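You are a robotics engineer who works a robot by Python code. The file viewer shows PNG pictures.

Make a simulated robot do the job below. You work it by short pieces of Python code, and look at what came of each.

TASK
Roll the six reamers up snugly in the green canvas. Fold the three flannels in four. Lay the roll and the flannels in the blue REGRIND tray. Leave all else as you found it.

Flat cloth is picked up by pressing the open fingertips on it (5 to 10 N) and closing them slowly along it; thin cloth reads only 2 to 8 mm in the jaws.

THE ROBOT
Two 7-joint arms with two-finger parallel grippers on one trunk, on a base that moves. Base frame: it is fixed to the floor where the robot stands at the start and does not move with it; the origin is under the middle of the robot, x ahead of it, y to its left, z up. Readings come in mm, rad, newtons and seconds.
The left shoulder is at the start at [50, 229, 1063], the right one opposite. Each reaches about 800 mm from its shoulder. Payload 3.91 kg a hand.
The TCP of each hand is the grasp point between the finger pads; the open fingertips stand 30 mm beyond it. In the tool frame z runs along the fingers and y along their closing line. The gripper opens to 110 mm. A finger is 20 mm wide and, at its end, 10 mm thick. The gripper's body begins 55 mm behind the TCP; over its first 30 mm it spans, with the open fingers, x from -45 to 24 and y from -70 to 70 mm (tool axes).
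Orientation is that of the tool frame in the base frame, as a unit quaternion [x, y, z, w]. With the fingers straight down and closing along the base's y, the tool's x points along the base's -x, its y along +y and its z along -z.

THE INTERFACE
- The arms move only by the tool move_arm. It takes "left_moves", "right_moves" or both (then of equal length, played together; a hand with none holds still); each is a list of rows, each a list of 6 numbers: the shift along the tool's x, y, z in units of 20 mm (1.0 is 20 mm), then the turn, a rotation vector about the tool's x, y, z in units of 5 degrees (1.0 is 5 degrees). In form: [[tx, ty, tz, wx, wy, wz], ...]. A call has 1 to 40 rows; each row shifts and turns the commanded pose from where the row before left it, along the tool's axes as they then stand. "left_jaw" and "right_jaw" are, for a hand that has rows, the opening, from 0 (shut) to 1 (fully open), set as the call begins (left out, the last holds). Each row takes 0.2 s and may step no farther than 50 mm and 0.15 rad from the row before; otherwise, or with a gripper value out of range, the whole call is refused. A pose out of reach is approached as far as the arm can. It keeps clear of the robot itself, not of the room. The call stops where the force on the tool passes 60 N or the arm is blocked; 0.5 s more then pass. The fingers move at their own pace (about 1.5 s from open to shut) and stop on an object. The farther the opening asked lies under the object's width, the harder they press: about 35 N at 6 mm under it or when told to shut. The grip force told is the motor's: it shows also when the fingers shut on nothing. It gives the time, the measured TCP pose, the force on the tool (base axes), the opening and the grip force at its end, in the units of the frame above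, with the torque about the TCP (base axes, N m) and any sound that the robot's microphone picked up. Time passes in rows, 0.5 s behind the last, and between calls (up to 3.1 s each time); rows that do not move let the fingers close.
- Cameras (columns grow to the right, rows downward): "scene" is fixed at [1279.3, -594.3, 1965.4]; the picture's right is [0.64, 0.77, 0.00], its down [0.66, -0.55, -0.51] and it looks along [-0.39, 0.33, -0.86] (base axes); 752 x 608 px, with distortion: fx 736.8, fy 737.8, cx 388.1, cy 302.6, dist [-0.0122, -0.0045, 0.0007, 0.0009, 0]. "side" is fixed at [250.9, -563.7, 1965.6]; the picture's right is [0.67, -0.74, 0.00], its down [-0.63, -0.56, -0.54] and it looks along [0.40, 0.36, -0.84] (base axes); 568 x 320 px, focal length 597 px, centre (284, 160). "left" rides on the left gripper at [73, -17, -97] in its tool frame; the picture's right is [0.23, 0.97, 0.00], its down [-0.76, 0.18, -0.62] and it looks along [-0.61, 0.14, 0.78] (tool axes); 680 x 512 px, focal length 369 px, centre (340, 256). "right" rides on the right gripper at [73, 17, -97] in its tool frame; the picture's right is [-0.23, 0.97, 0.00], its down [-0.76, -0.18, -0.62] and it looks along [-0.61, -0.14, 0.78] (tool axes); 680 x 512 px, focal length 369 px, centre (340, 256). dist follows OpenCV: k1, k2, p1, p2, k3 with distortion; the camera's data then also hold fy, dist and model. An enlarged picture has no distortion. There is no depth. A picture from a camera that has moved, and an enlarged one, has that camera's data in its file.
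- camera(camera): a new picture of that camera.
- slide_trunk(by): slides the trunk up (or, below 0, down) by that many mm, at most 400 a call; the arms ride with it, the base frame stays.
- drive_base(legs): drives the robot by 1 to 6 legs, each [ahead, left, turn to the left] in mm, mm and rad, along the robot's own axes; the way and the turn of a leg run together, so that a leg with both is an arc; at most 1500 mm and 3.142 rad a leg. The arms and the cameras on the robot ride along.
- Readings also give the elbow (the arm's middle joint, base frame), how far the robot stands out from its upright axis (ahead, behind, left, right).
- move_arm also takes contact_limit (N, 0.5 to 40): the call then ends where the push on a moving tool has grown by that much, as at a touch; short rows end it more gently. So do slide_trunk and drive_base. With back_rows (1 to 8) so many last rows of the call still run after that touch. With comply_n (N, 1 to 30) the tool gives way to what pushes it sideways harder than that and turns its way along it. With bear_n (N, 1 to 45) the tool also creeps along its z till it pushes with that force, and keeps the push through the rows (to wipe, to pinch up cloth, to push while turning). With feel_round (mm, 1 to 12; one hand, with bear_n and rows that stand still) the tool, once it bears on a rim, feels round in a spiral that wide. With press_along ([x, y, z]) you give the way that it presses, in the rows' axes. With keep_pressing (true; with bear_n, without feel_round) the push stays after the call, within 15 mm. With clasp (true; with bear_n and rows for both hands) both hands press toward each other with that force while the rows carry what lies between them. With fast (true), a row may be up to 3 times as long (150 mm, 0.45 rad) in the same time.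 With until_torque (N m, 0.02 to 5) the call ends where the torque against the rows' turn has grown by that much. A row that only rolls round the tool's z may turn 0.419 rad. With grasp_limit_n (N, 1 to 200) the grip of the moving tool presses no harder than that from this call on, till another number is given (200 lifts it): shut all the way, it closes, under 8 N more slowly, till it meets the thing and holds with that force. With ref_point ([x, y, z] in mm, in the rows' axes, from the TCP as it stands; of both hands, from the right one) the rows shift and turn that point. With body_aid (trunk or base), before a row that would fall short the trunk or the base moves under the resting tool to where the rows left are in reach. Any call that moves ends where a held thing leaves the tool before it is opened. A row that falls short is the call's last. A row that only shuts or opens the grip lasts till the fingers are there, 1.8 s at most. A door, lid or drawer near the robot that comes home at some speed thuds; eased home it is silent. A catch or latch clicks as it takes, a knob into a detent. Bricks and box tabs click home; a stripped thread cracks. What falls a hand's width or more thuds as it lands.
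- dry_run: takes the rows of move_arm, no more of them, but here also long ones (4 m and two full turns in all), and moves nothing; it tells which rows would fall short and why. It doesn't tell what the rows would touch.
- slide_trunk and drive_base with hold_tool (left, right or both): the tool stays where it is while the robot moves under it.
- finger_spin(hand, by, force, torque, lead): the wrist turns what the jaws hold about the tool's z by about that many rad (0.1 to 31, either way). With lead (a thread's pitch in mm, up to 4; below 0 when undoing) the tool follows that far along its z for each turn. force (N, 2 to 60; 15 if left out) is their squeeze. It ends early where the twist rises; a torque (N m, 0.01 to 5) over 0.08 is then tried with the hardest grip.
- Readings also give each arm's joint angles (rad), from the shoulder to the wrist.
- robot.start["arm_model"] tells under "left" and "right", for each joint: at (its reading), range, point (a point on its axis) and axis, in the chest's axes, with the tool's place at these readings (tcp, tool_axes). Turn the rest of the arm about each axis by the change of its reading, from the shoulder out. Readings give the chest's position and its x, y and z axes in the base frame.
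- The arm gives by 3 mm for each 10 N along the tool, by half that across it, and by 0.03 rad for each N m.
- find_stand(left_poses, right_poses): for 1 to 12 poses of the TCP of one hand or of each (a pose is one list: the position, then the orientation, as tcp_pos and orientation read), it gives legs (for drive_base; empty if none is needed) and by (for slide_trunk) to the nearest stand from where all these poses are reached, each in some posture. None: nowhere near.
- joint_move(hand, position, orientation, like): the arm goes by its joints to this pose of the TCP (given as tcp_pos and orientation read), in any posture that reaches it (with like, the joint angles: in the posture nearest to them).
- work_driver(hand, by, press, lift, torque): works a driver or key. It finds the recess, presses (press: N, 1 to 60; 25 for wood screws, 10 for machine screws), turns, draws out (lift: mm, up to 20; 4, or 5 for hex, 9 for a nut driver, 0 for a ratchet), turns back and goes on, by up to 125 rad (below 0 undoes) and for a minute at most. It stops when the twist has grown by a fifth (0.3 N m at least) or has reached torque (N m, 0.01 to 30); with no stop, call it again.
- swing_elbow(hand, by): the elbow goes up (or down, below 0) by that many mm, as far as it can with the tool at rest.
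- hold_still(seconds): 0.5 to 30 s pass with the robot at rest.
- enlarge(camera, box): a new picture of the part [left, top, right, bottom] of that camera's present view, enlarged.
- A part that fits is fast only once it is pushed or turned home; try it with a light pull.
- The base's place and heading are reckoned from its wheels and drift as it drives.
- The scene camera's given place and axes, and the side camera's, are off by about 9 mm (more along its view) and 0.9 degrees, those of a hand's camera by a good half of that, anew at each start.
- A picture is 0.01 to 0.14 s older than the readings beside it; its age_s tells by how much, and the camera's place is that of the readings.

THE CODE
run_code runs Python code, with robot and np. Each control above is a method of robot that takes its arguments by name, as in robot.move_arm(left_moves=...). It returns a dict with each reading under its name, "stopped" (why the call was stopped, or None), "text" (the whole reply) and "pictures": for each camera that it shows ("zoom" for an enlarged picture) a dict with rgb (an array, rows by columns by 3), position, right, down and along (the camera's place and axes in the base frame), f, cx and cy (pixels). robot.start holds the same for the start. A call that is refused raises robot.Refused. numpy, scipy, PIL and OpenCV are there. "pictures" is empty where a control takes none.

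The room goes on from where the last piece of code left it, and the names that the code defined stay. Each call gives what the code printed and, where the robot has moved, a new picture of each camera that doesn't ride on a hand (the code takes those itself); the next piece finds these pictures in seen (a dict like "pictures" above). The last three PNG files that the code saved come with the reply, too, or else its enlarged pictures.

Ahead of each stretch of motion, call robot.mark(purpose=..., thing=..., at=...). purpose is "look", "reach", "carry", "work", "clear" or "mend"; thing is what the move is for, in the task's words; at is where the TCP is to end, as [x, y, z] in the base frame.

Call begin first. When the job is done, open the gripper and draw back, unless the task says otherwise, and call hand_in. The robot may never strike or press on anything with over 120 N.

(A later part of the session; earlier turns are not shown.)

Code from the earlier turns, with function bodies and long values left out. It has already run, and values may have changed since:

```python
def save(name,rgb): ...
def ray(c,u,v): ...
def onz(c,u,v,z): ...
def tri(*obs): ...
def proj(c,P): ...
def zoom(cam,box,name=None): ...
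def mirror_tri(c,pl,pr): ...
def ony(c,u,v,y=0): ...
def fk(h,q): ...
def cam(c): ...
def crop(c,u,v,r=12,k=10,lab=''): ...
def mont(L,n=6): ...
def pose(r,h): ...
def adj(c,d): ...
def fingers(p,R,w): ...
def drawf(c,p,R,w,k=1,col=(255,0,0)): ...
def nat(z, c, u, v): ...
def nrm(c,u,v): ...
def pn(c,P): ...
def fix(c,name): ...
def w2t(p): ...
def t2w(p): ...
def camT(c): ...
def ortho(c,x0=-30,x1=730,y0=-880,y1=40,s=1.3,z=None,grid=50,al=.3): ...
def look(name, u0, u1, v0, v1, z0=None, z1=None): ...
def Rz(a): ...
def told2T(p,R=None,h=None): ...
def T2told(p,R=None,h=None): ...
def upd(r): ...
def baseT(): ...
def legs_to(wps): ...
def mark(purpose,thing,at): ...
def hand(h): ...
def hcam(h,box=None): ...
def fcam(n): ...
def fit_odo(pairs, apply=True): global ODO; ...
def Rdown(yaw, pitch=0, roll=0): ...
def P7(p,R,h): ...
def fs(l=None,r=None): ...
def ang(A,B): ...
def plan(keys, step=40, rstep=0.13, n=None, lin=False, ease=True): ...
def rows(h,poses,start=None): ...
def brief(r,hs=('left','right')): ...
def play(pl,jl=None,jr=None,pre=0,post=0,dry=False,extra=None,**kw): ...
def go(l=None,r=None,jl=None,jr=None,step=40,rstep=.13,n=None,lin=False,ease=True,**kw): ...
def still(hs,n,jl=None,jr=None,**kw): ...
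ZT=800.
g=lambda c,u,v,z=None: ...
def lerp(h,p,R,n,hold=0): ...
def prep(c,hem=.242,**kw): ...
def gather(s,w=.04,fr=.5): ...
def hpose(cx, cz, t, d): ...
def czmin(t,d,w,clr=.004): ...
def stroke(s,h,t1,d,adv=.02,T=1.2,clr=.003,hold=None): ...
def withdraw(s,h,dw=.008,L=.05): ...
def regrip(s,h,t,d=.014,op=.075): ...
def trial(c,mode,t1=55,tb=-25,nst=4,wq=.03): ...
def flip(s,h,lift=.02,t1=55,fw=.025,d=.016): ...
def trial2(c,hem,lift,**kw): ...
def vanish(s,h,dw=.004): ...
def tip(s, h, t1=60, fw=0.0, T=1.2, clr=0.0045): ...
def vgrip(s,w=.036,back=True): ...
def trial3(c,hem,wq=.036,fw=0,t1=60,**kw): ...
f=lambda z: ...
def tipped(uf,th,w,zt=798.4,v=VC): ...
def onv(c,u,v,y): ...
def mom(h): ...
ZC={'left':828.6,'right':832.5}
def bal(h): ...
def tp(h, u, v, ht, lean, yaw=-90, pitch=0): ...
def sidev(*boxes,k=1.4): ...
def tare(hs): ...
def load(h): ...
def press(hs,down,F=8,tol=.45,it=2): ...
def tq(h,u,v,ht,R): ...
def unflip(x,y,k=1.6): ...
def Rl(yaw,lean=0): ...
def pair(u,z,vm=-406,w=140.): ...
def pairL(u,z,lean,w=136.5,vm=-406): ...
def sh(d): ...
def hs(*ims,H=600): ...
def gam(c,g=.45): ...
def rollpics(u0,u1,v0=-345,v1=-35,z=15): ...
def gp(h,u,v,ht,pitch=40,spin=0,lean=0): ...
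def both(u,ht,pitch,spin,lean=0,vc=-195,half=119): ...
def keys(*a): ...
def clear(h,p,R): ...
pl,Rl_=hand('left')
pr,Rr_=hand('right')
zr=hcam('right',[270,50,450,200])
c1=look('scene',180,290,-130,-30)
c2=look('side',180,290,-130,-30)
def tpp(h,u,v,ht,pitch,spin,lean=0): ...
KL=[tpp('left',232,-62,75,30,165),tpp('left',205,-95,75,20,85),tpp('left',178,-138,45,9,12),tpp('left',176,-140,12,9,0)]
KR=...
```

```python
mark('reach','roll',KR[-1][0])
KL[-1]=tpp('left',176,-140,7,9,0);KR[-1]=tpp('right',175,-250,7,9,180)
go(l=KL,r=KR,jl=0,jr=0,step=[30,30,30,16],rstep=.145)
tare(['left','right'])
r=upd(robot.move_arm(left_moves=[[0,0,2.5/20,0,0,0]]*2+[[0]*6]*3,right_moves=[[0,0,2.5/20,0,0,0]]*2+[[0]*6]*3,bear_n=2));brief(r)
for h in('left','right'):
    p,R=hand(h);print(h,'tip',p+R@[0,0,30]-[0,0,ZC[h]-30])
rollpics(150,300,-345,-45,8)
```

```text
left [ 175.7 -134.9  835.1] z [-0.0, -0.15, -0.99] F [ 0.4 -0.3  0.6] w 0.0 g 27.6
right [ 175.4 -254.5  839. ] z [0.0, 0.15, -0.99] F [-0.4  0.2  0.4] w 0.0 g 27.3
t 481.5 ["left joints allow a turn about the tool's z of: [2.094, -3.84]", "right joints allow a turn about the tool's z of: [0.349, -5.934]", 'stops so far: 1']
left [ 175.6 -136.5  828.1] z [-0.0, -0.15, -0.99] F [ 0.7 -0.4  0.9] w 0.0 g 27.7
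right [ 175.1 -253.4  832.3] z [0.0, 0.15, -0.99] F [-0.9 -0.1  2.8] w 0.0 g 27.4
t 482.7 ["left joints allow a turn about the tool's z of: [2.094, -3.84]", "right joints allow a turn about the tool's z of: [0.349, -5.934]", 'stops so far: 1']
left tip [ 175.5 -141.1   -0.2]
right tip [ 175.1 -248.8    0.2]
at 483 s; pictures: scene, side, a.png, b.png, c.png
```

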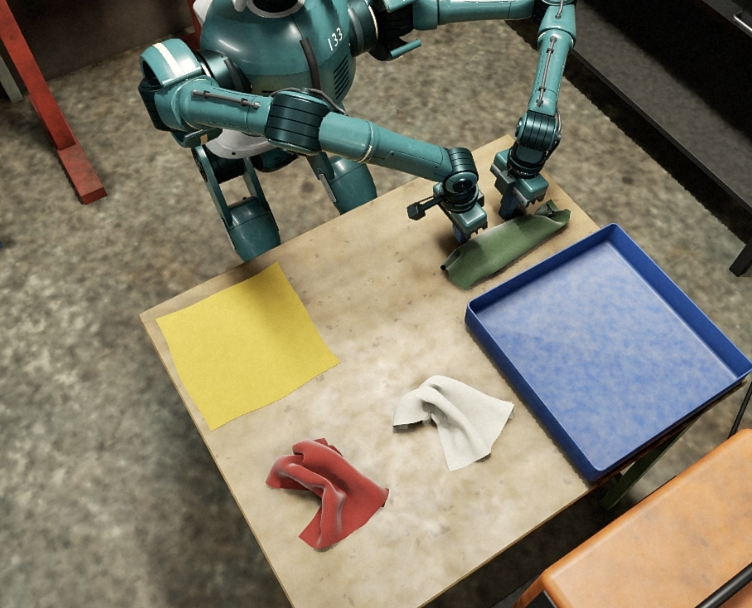

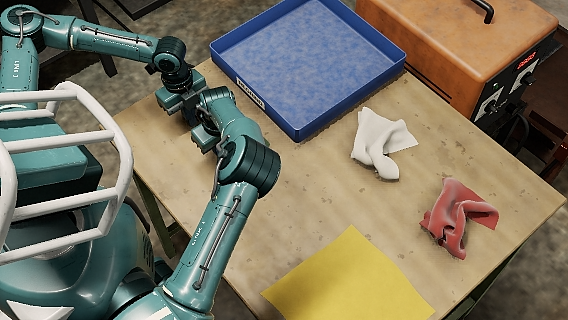

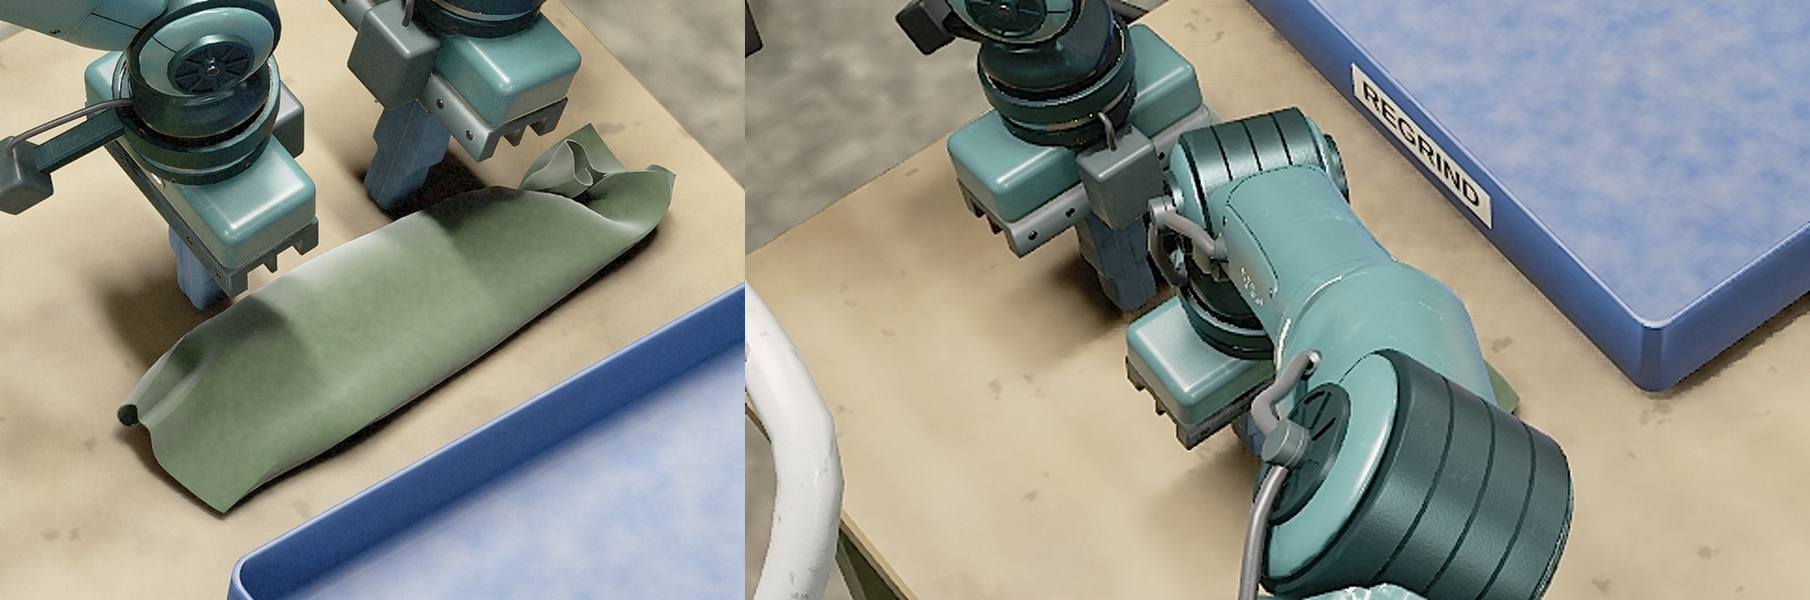

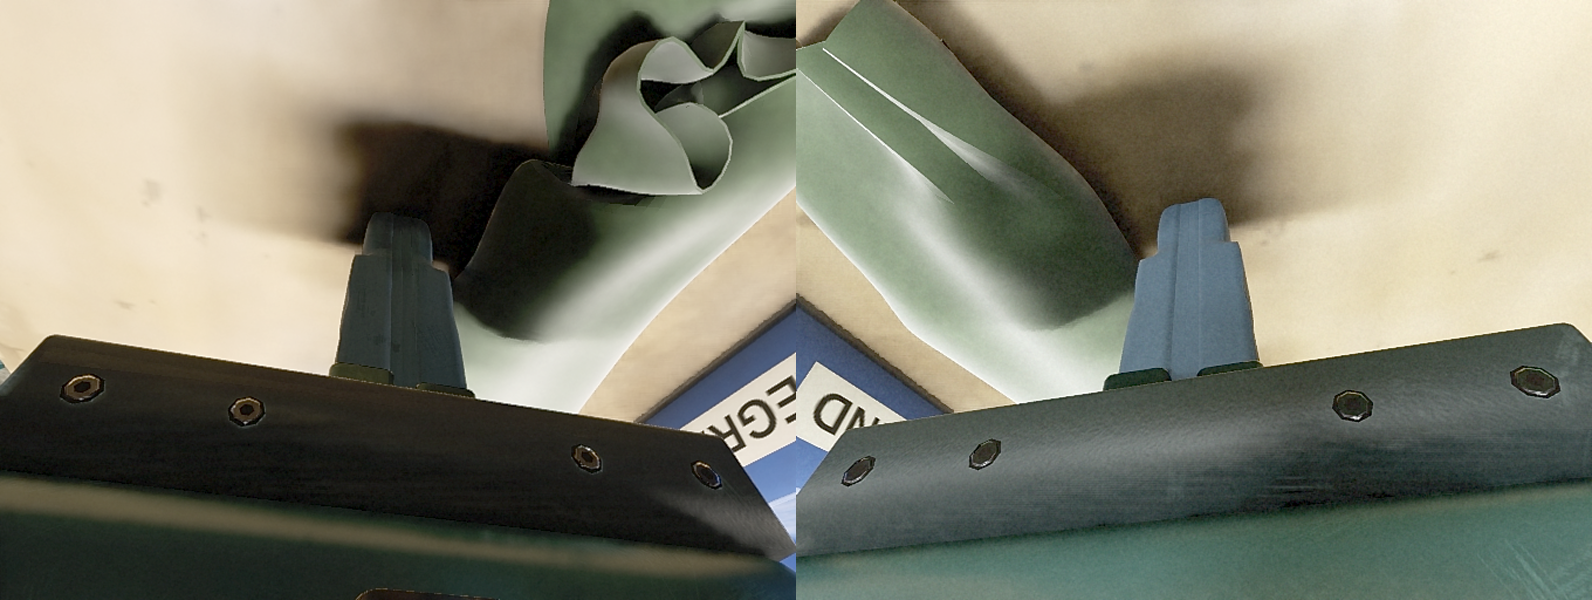

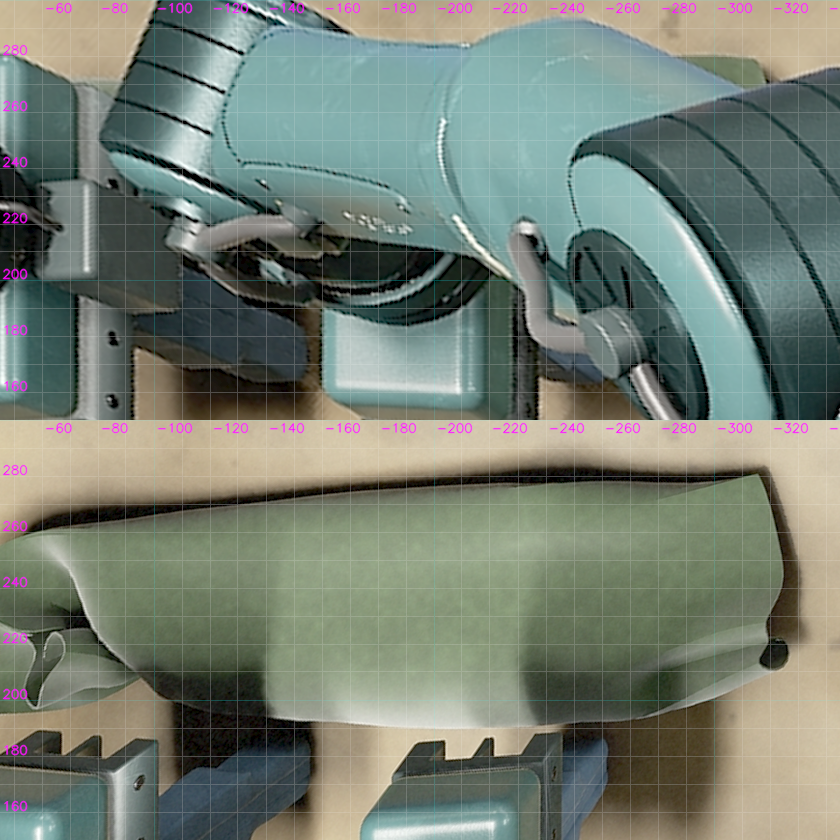

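```python
pl,Rl_=hand('left');pr,Rr_=hand('right')
mark('work','roll',pr+[41,0,2])
go(l=[(pl+[5,0,2.1],Rl_),(pl+[40,0,2.1],Rl_)],r=[(pr+[5,0,2.8],Rr_),(pr+[41,0,2.8],Rr_)],step=6,lin=True,post=1)
def rp2(u0=160,u1=320):
    c1=look('scene',u0,u1,-345,-35);cl=hcam('left');cr=hcam('right')
    save('a.png',hs(gam(c1,.6),f({'rgb':ortho(c1,u0,u1,-345,-35,3,ZT+8,10,.12)})))
    save('b.png',hs(gam(cl,.5),gam(cr,.5)))
    save('c.png',hs(gam({'rgb':ortho(cl,u0,u1,-200,-60,4,ZT-1,10,.1)},.55),gam({'rgb':ortho(cr,u0,u1,-330,-190,4,ZT+3,10,.1)},.55),H=640))
rp2()
```

```text
left [ 214.9 -136.6  830.2] z [-0.0, -0.15, -0.99] F [-1.  -0.3  1. ] w 0.0 g 27.5
right [ 215.8 -253.2  834.4] z [0.0, 0.15, -0.99] F [-1.2  0.3  0.8] w 0.0 g 26.5
t 484.8 ["left joints allow a turn about the tool's z of: [2.094, -3.84]", "right joints allow a turn about the tool's z of: [0.349, -5.76]", 'stops so far: 1']
at 486 s; pictures: scene, side, a.png, b.png, c.png
```

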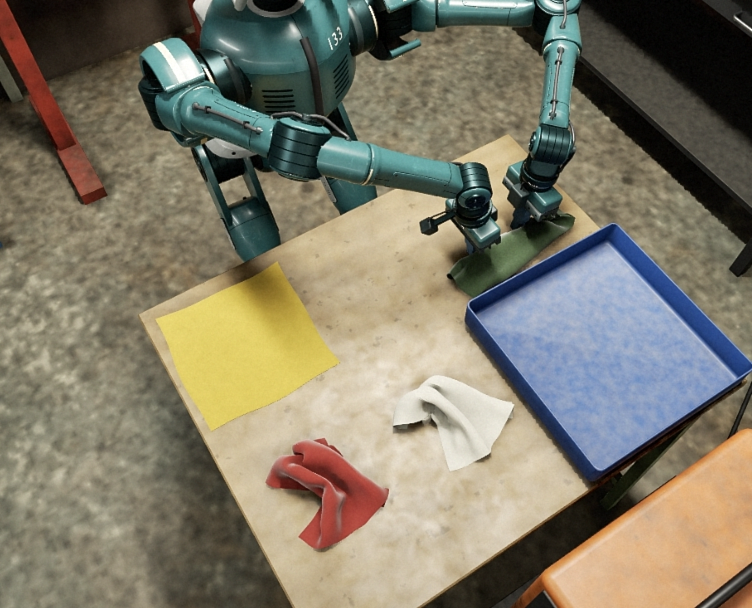

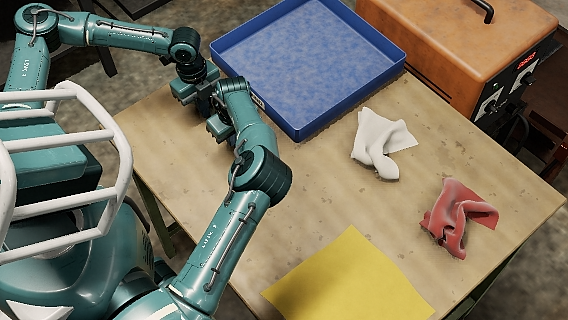

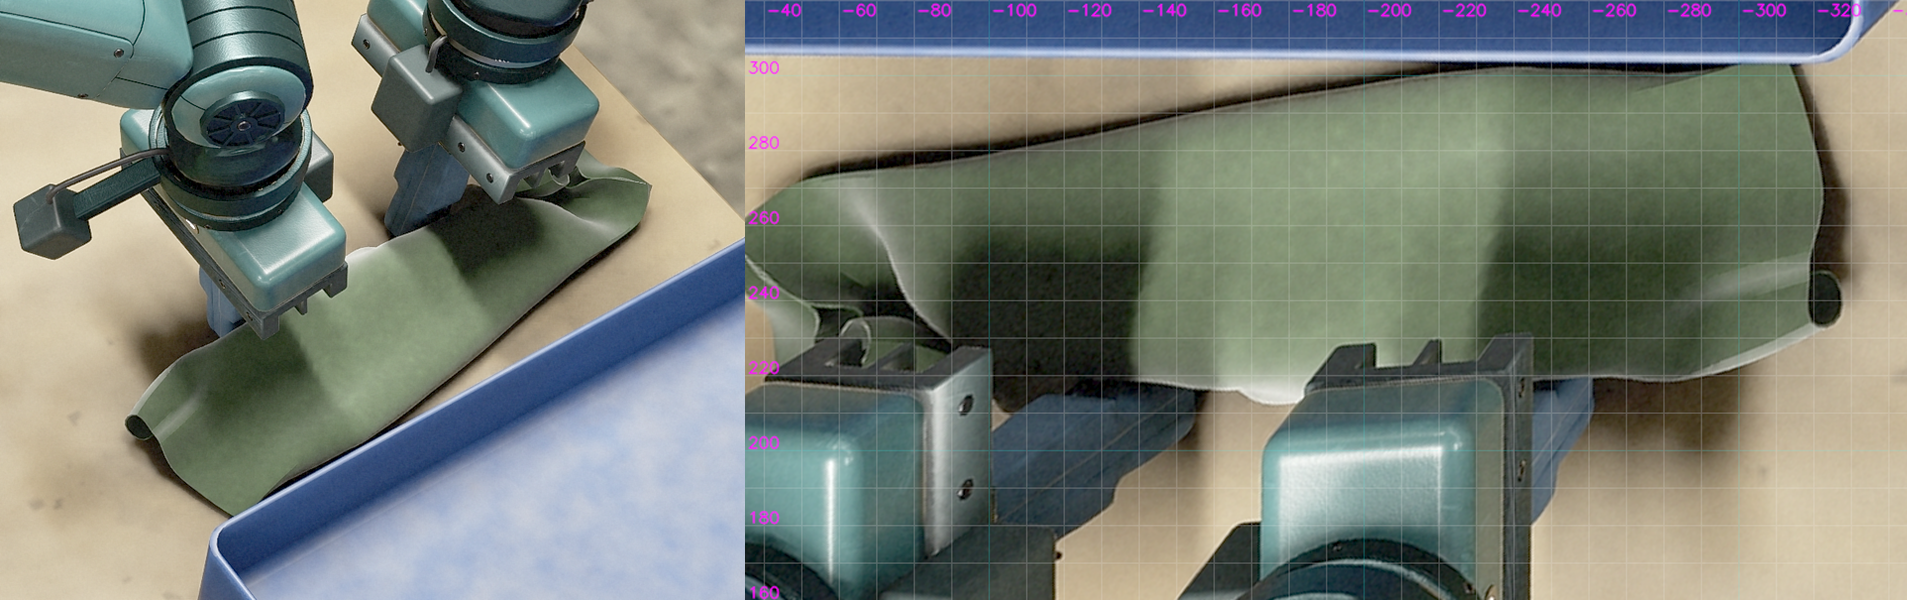

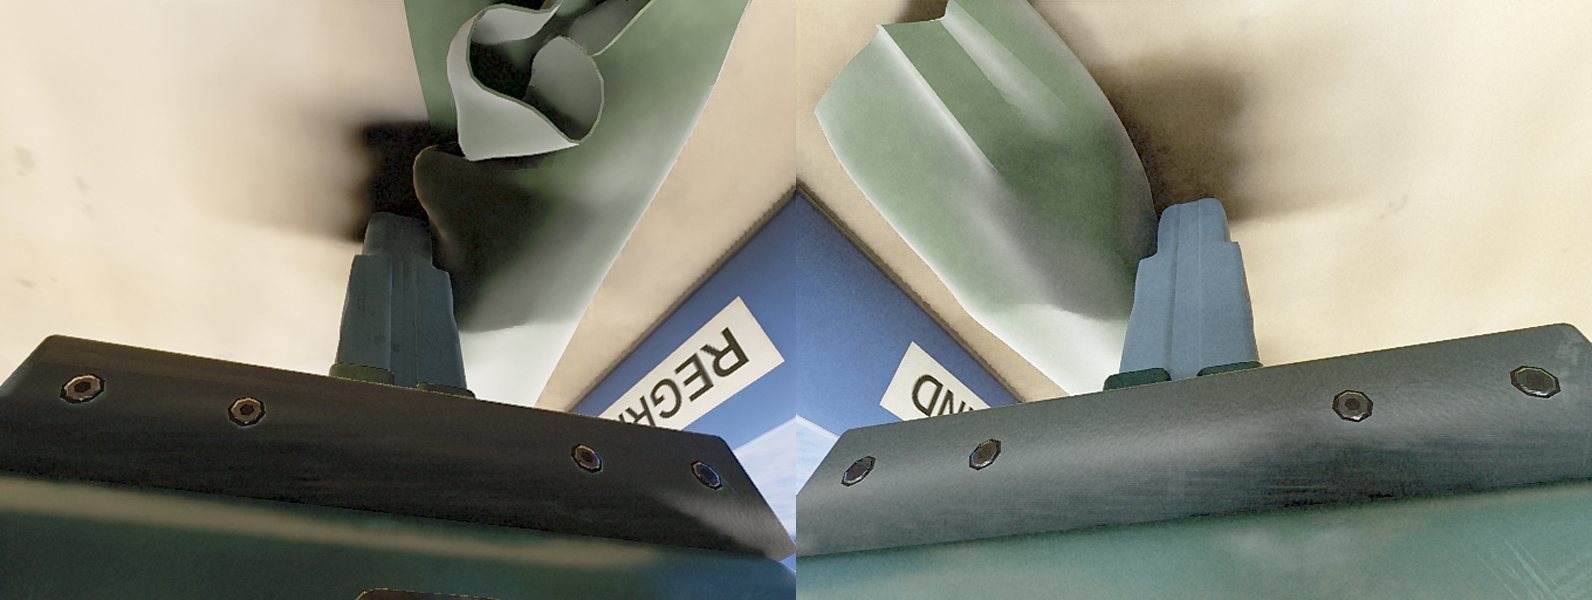

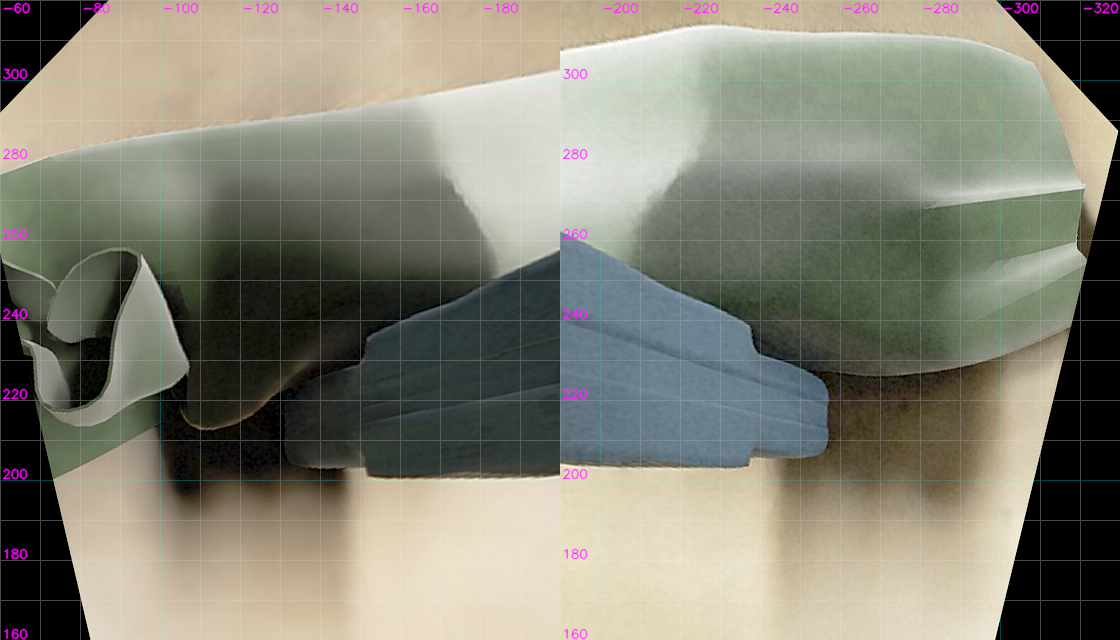

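```python
KL=[tpp('left',207,-138,22,9,0),tpp('left',214,-112,50,5,0),tpp('left',234,-82,50,0,0)]
KR=[tpp('right',208,-252,22,9,180),tpp('right',222,-275,50,5,180),tpp('right',256,-303,46,0,180)]
o=go(l=KL,r=KR,step=18,dry=True)
if 'every row' in o['text']:
    mark('mend','roll',KR[-1][0])
    go(l=KL[:1],r=KR[:1],step=14,ease=False)
    go(l=KL[1:],r=KR[1:],step=16,jl=64,jr=68)
    zl=hcam('left',[200,40,480,250]);zr=hcam('right',[200,40,480,250])
    save('a.png',hs(gam(zl,.45)[::-1,::-1],gam(zr,.45)[::-1,::-1]))
    cl=hcam('left');cr=hcam('right')
    save('c.png',hs(gam({'rgb':ortho(cl,180,320,-150,-20,4,ZT+9,10,.1)},.55),gam({'rgb':ortho(cr,180,320,-360,-230,4,ZT+13,10,.1)},.55),H=640))
    c1=look('scene',200,320,-345,-260);c2=look('side',200,320,-345,-260)
    save('b.png',hs(gam(c1,.5),gam(c2,.5)))
```

```text
7 rows: every row is in reach
left [ 207.4 -132.6  849.3] z [0.0, -0.16, -0.99] F [ 0.4 -0.2  0.1] w 0.0 g 27.4
right [ 208.3 -256.7  853.6] z [0.0, 0.15, -0.99] F [-0.2  0.3  0.1] w 0.0 g 26.8
t 490.2 ["left joints allow a turn about the tool's z of: [2.094, -3.84]", "right joints allow a turn about the tool's z of: [0.349, -5.76]", 'stops so far: 1']
left [234.2 -83.1 878.3] z [-0.01, -0.0, -1.0] F [ 0.7 -0.   0.3] w 63.6 g 0.1
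right [ 256.1 -303.5  877.6] z [-0.01, 0.0, -1.0] F [-0.4 -0.1  0.4] w 67.8 g 0.0
t 492.0 ["left joints allow a turn about the tool's z of: [1.92, -4.014]", "right joints allow a turn about the tool's z of: [0.524, -5.585]", 'stops so far: 1']
at 492 s; pictures: scene, side, a.png, c.png, b.png
```

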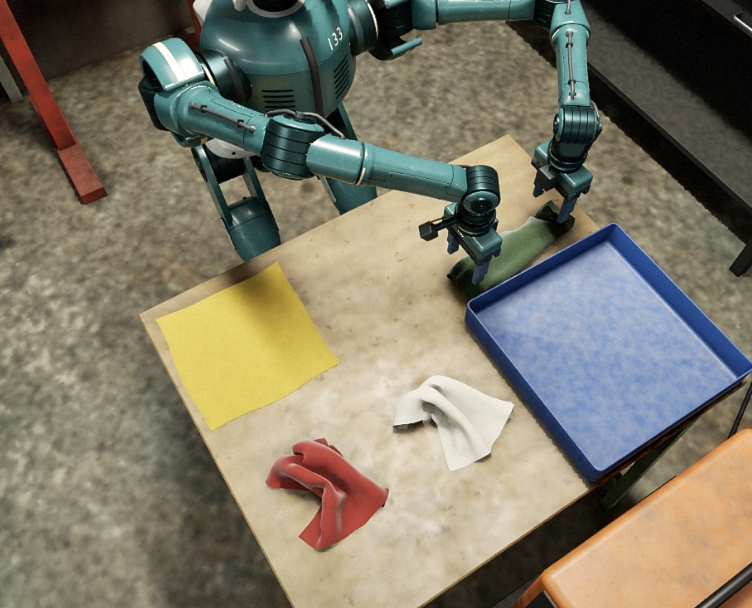

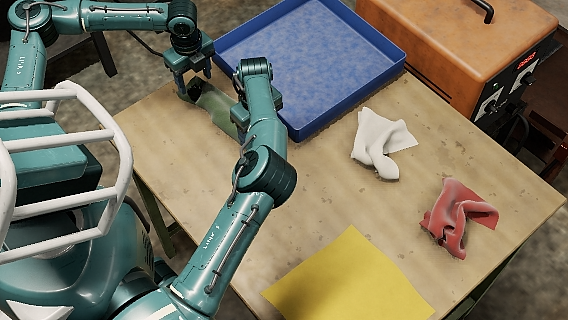

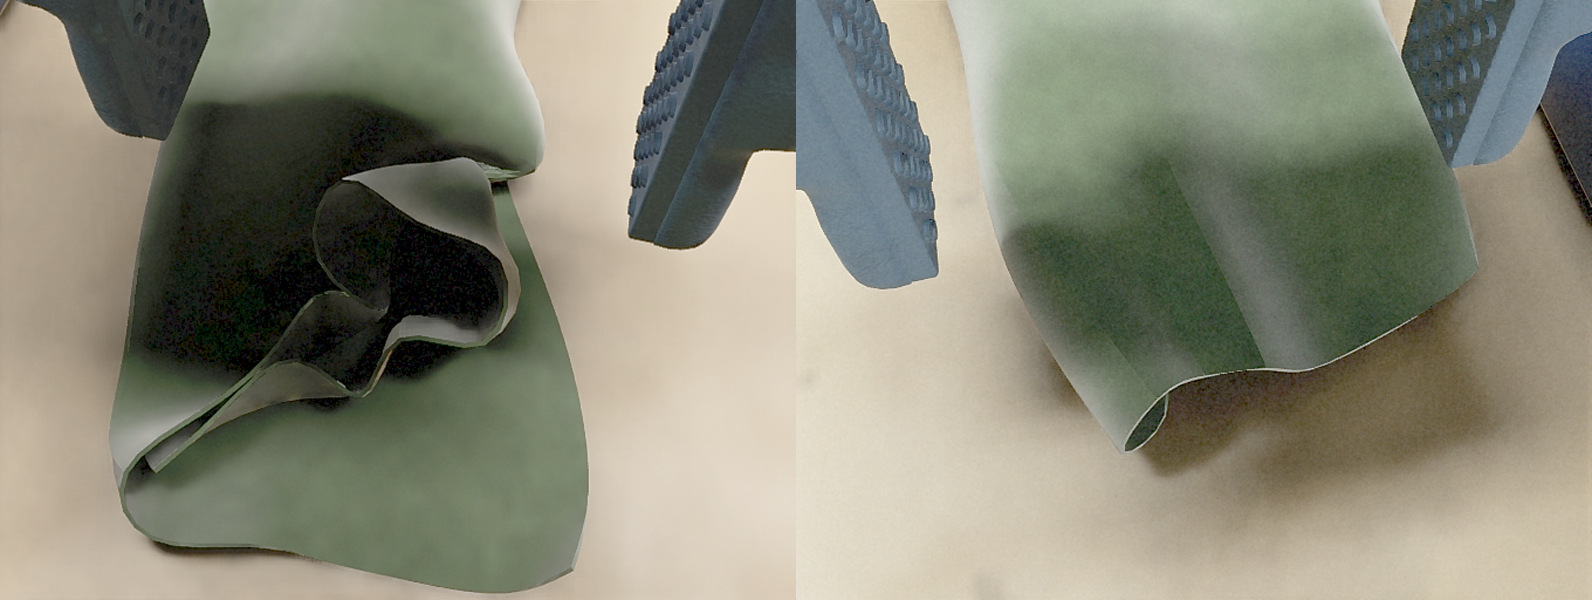

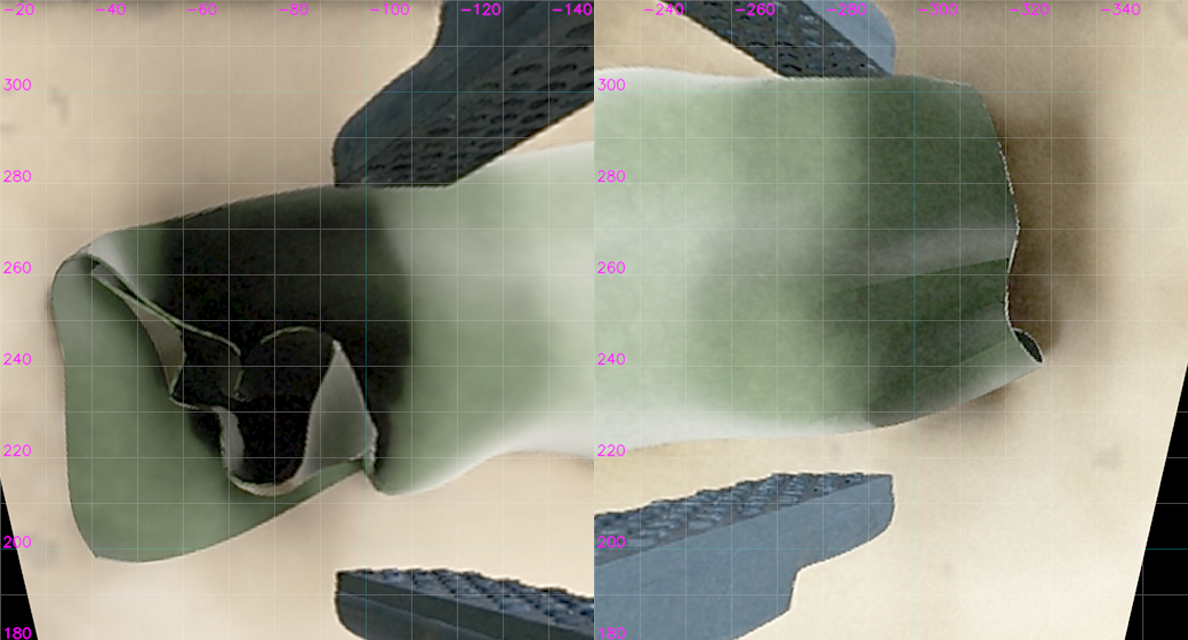

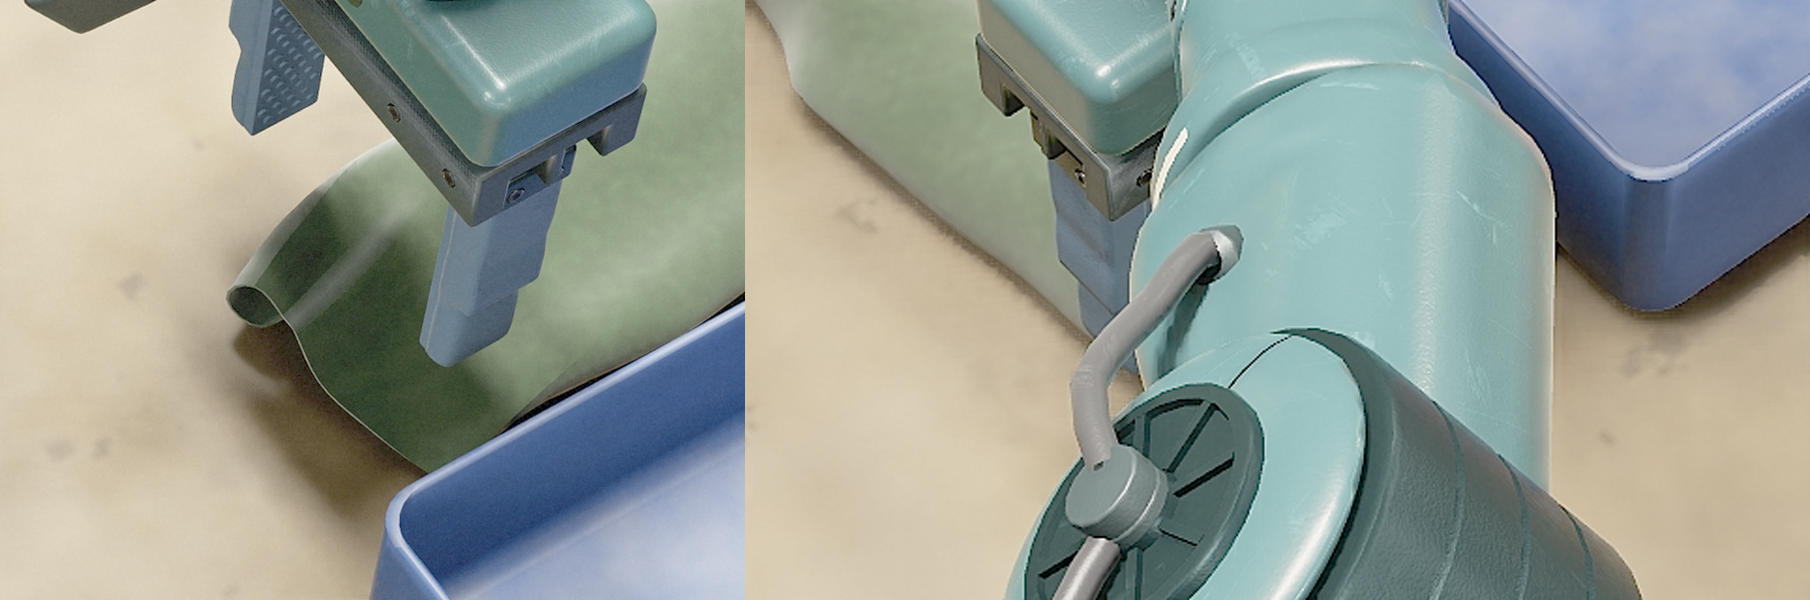

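```python
KL=[tpp('left',231,-82,25,0,0),tpp('left',231,-82,4,0,0)];KR=[tpp('right',252,-300,25,0,180),tpp('right',252,-299,5,0,180)]
mark('reach','roll',KR[-1][0])
go(l=KL,r=KR,step=[12,9],jl=48,jr=60)
zl=hcam('left',[200,60,480,270]);zr=hcam('right',[200,60,480,270])
save('a.png',hs(gam(zl,.45)[::-1,::-1],gam(zr,.45)[::-1,::-1]))
mark('work','roll',KR[-1][0])
pl,Rl_=hand('left');pr,Rr_=hand('right')
play({'left':lerp('left',pl+[6,-2,0],Rl_,3,5),'right':lerp('right',pr+[1,3,0],Rr_,3,5)},jl=0,jr=0)
zl=hcam('left',[200,60,480,270]);zr=hcam('right',[200,60,480,270])
save('b.png',hs(gam(zl,.45)[::-1,::-1],gam(zr,.45)[::-1,::-1]))
save('c.png',hs(gam(look('scene',200,320,-345,-260),.5),gam(look('scene',190,300,-130,-30),.5)))
```

```text
left [230.7 -81.7 833.3] z [0.0, -0.0, -1.0] F [0.6 0.1 0.5] w 47.7 g 0.0
right [ 252.4 -298.9  837.9] z [0.0, -0.0, -1.0] F [-0.4  0.2  0.3] w 59.7 g 0.1
t 493.7 ["left joints allow a turn about the tool's z of: [1.92, -3.84]", "right joints allow a turn about the tool's z of: [0.349, -5.585]", 'stops so far: 1']
left [237.5 -83.7 834.1] z [0.01, 0.0, -1.0] F [1.2 0.2 3.3] w 3.3 g 11.4
right [ 253.1 -295.1  839.5] z [0.0, 0.0, -1.0] F [-0.8  0.3  2.9] w 3.6 g 19.9
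t 496.0 ["left joints allow a turn about the tool's z of: [1.92, -3.84]", "right joints allow a turn about the tool's z of: [0.349, -5.585]", 'stops so far: 1']
at 498 s; pictures: scene, side, a.png, b.png, c.png
```

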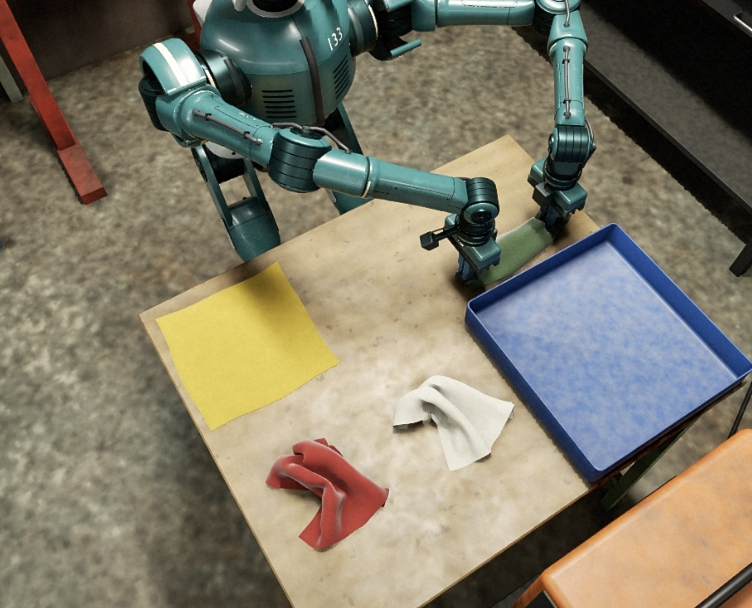

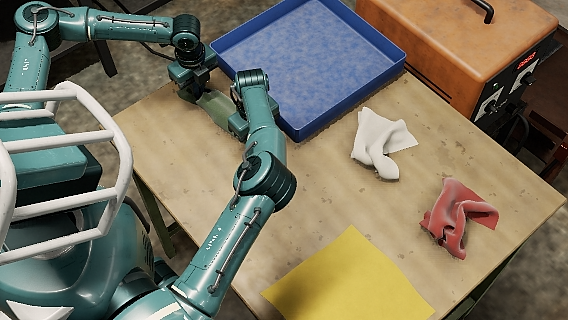

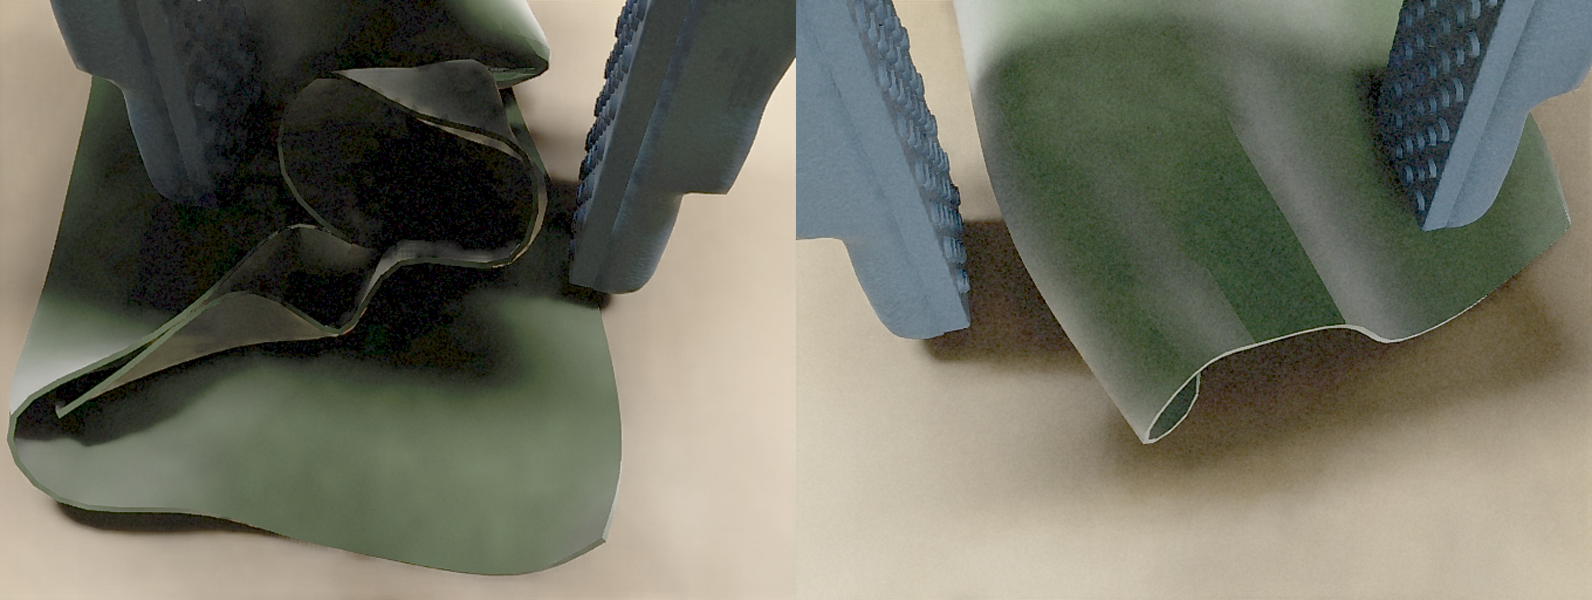

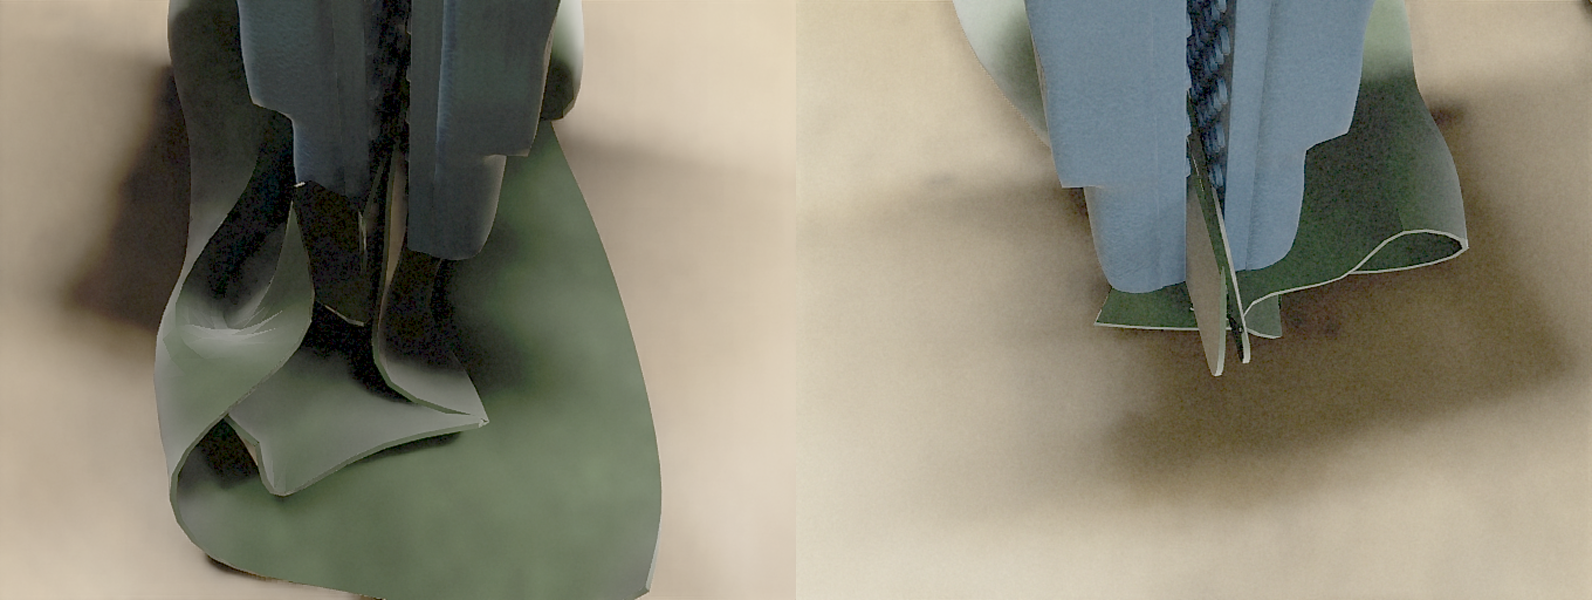

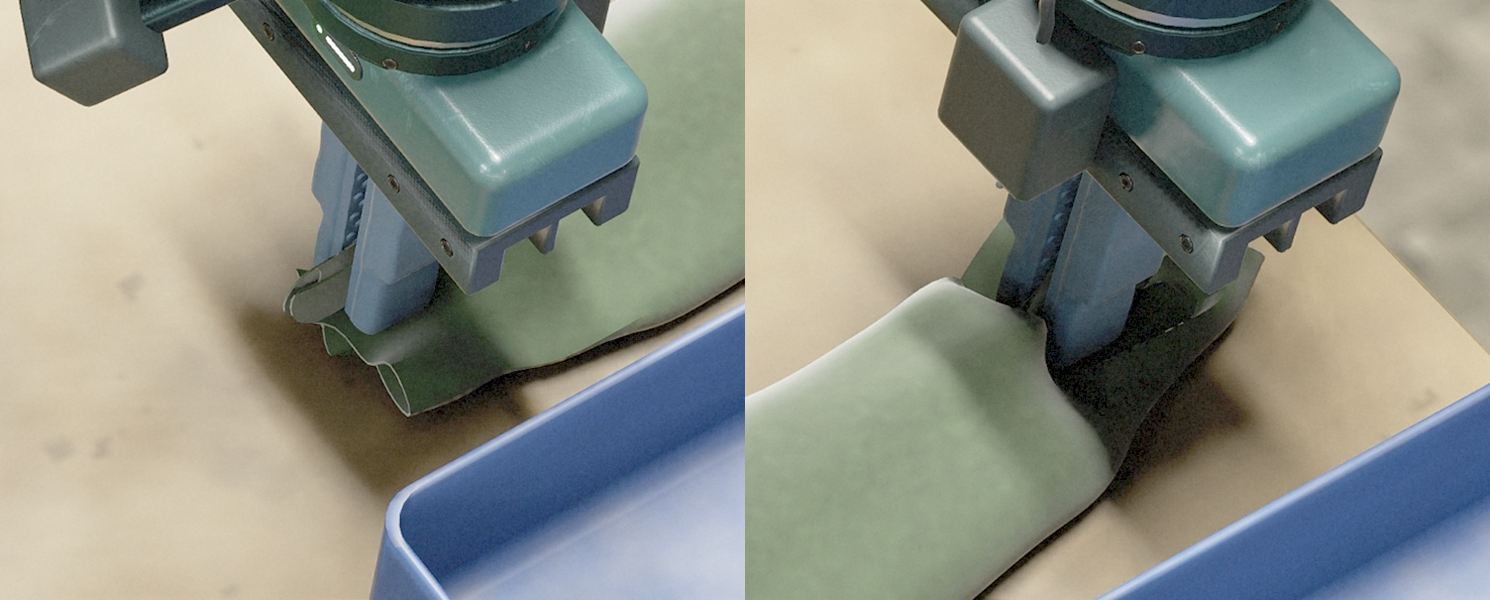

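```python
KL=[tpp('left',236,-83,18,0,0),tpp('left',230,-83,34,0,0)];KR=[tpp('right',249,-296,19,0,180),tpp('right',236,-297,35,0,180)]
mark('work','roll',KR[-1][0])
go(l=KL,r=KR,step=6,jl=0,jr=0,post=1)
def endv(n='a.png',box=[200,60,480,270]):
    zl=hcam('left',box);zr=hcam('right',box)
    save(n,hs(gam(zl,.45)[::-1,::-1],gam(zr,.45)[::-1,::-1]))
endv()
save('b.png',hs(gam(look('scene',190,310,-335,-40),.55),gam(look('side',190,310,-335,-40),.55)))
```

```text
left [229.8 -83.1 861.7] z [-0.0, 0.0, -1.0] F [ 0.7 -0.7 -0.3] w 2.7 g 9.1
right [ 236.5 -297.   866. ] z [0.0, 0.0, -1.0] F [ 0.3  1.6 -2. ] w 3.0 g 35.0
t 500.1 ["left joints allow a turn about the tool's z of: [1.92, -3.84]", "right joints allow a turn about the tool's z of: [0.349, -5.76]", 'stops so far: 1']
at 501 s; pictures: scene, side, a.png, b.png
```

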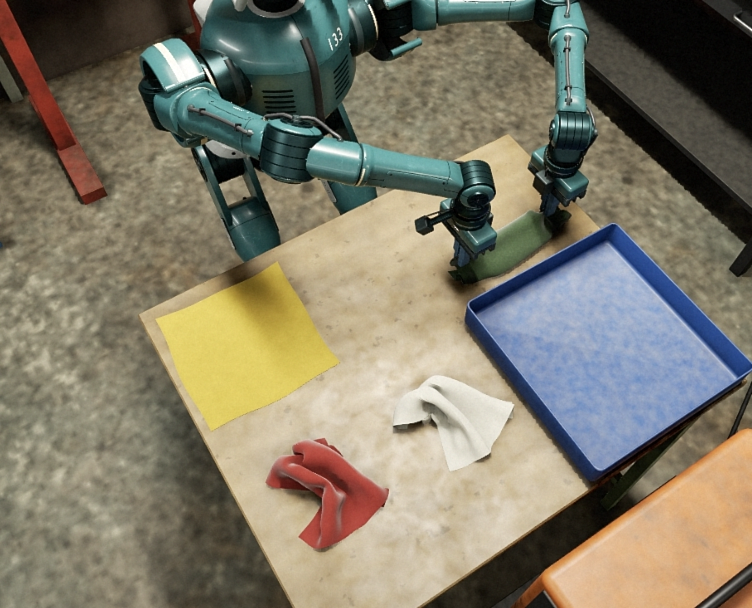

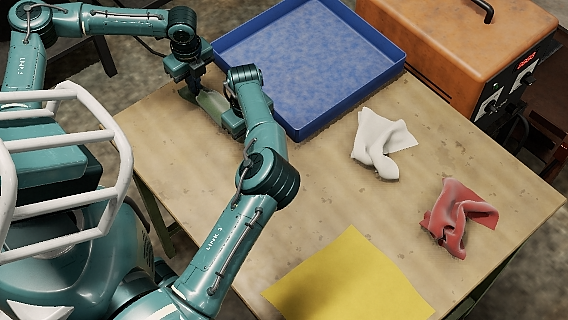

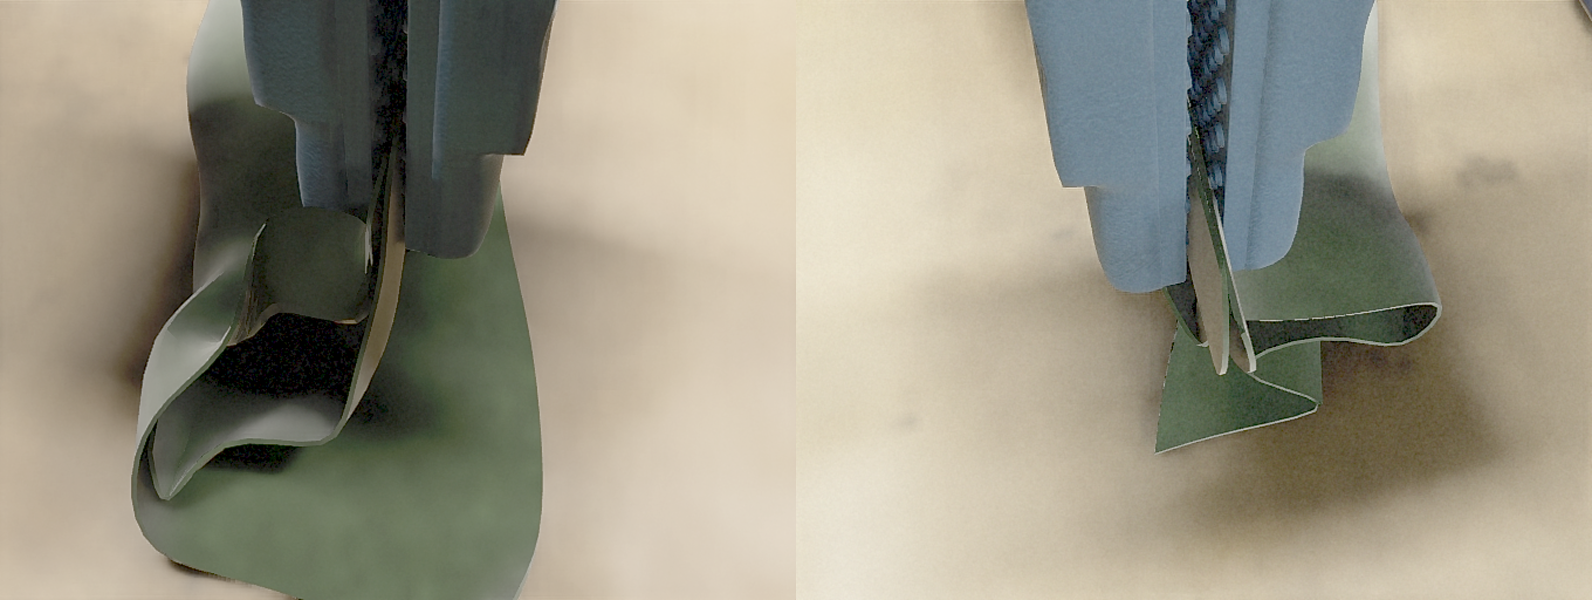

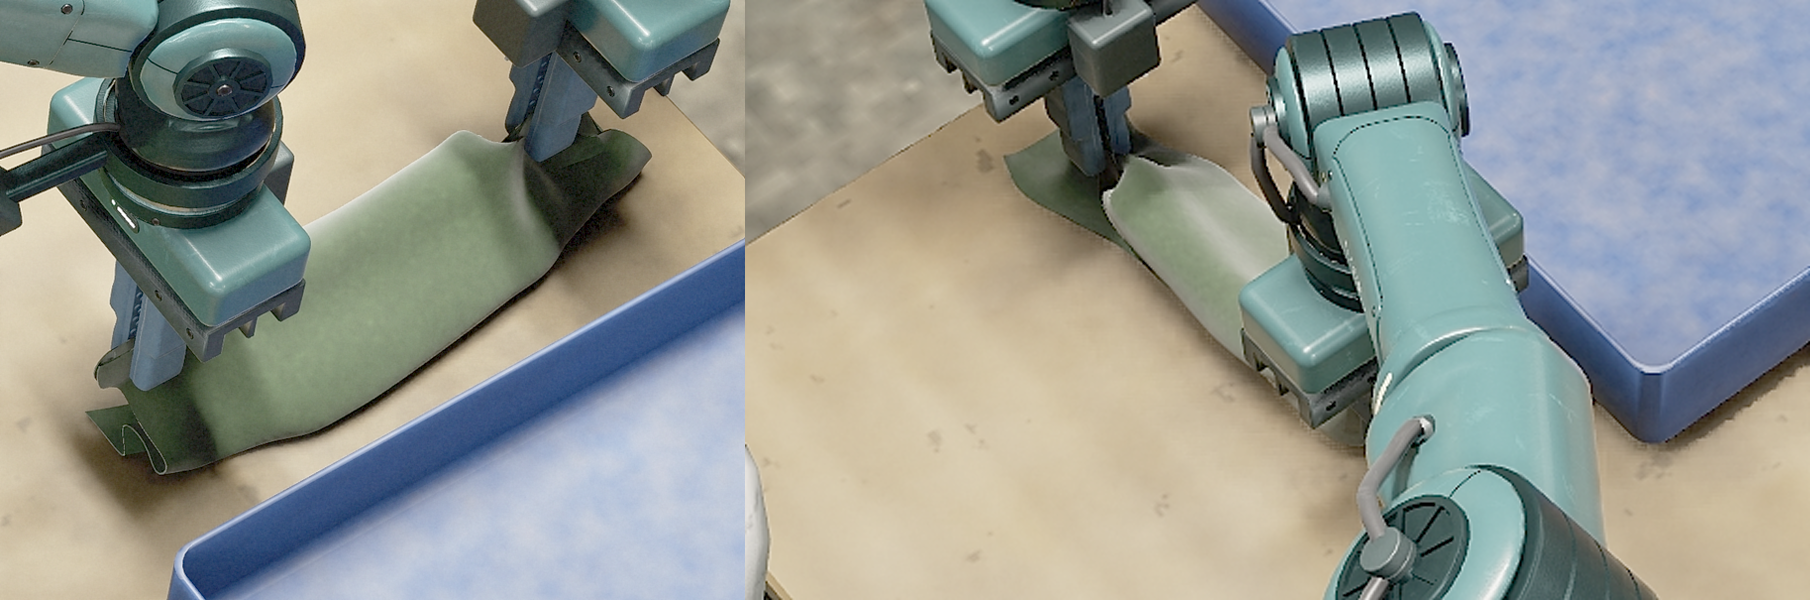

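```python
KL=[tpp('left',246,-83,34,0,0),tpp('left',264,-83,28,0,0)];KR=[tpp('right',256,-297,32,0,180),tpp('right',276,-297,24,0,180)]
mark('work','roll',KR[-1][0])
go(l=KL,r=KR,step=6,post=1)
endv()
save('b.png',hs(gam(look('scene',190,320,-335,-40),.55),gam(look('side',190,320,-335,-40),.55)))
cl=hcam('left');cr=hcam('right')
save('c.png',hs(gam({'rgb':ortho(cl,180,330,-200,-20,4,ZT-1,10,.1)},.55),gam({'rgb':ortho(cr,180,330,-360,-180,4,ZT+3,10,.1)},.55),H=640))
```

```text
left [263.4 -83.3 858.1] z [-0.0, 0.0, -1.0] F [-0.6 -0.2  2.5] w 2.7 g 8.9
right [ 274.9 -297.3  856.9] z [0.0, 0.0, -1.0] F [-1.6  0.8  0. ] w 3.0 g 35.0
t 503.3 ["left joints allow a turn about the tool's z of: [1.92, -4.014]", "right joints allow a turn about the tool's z of: [0.524, -5.585]", 'stops so far: 1']
at 507 s; pictures: scene, side, a.png, b.png, c.png
```

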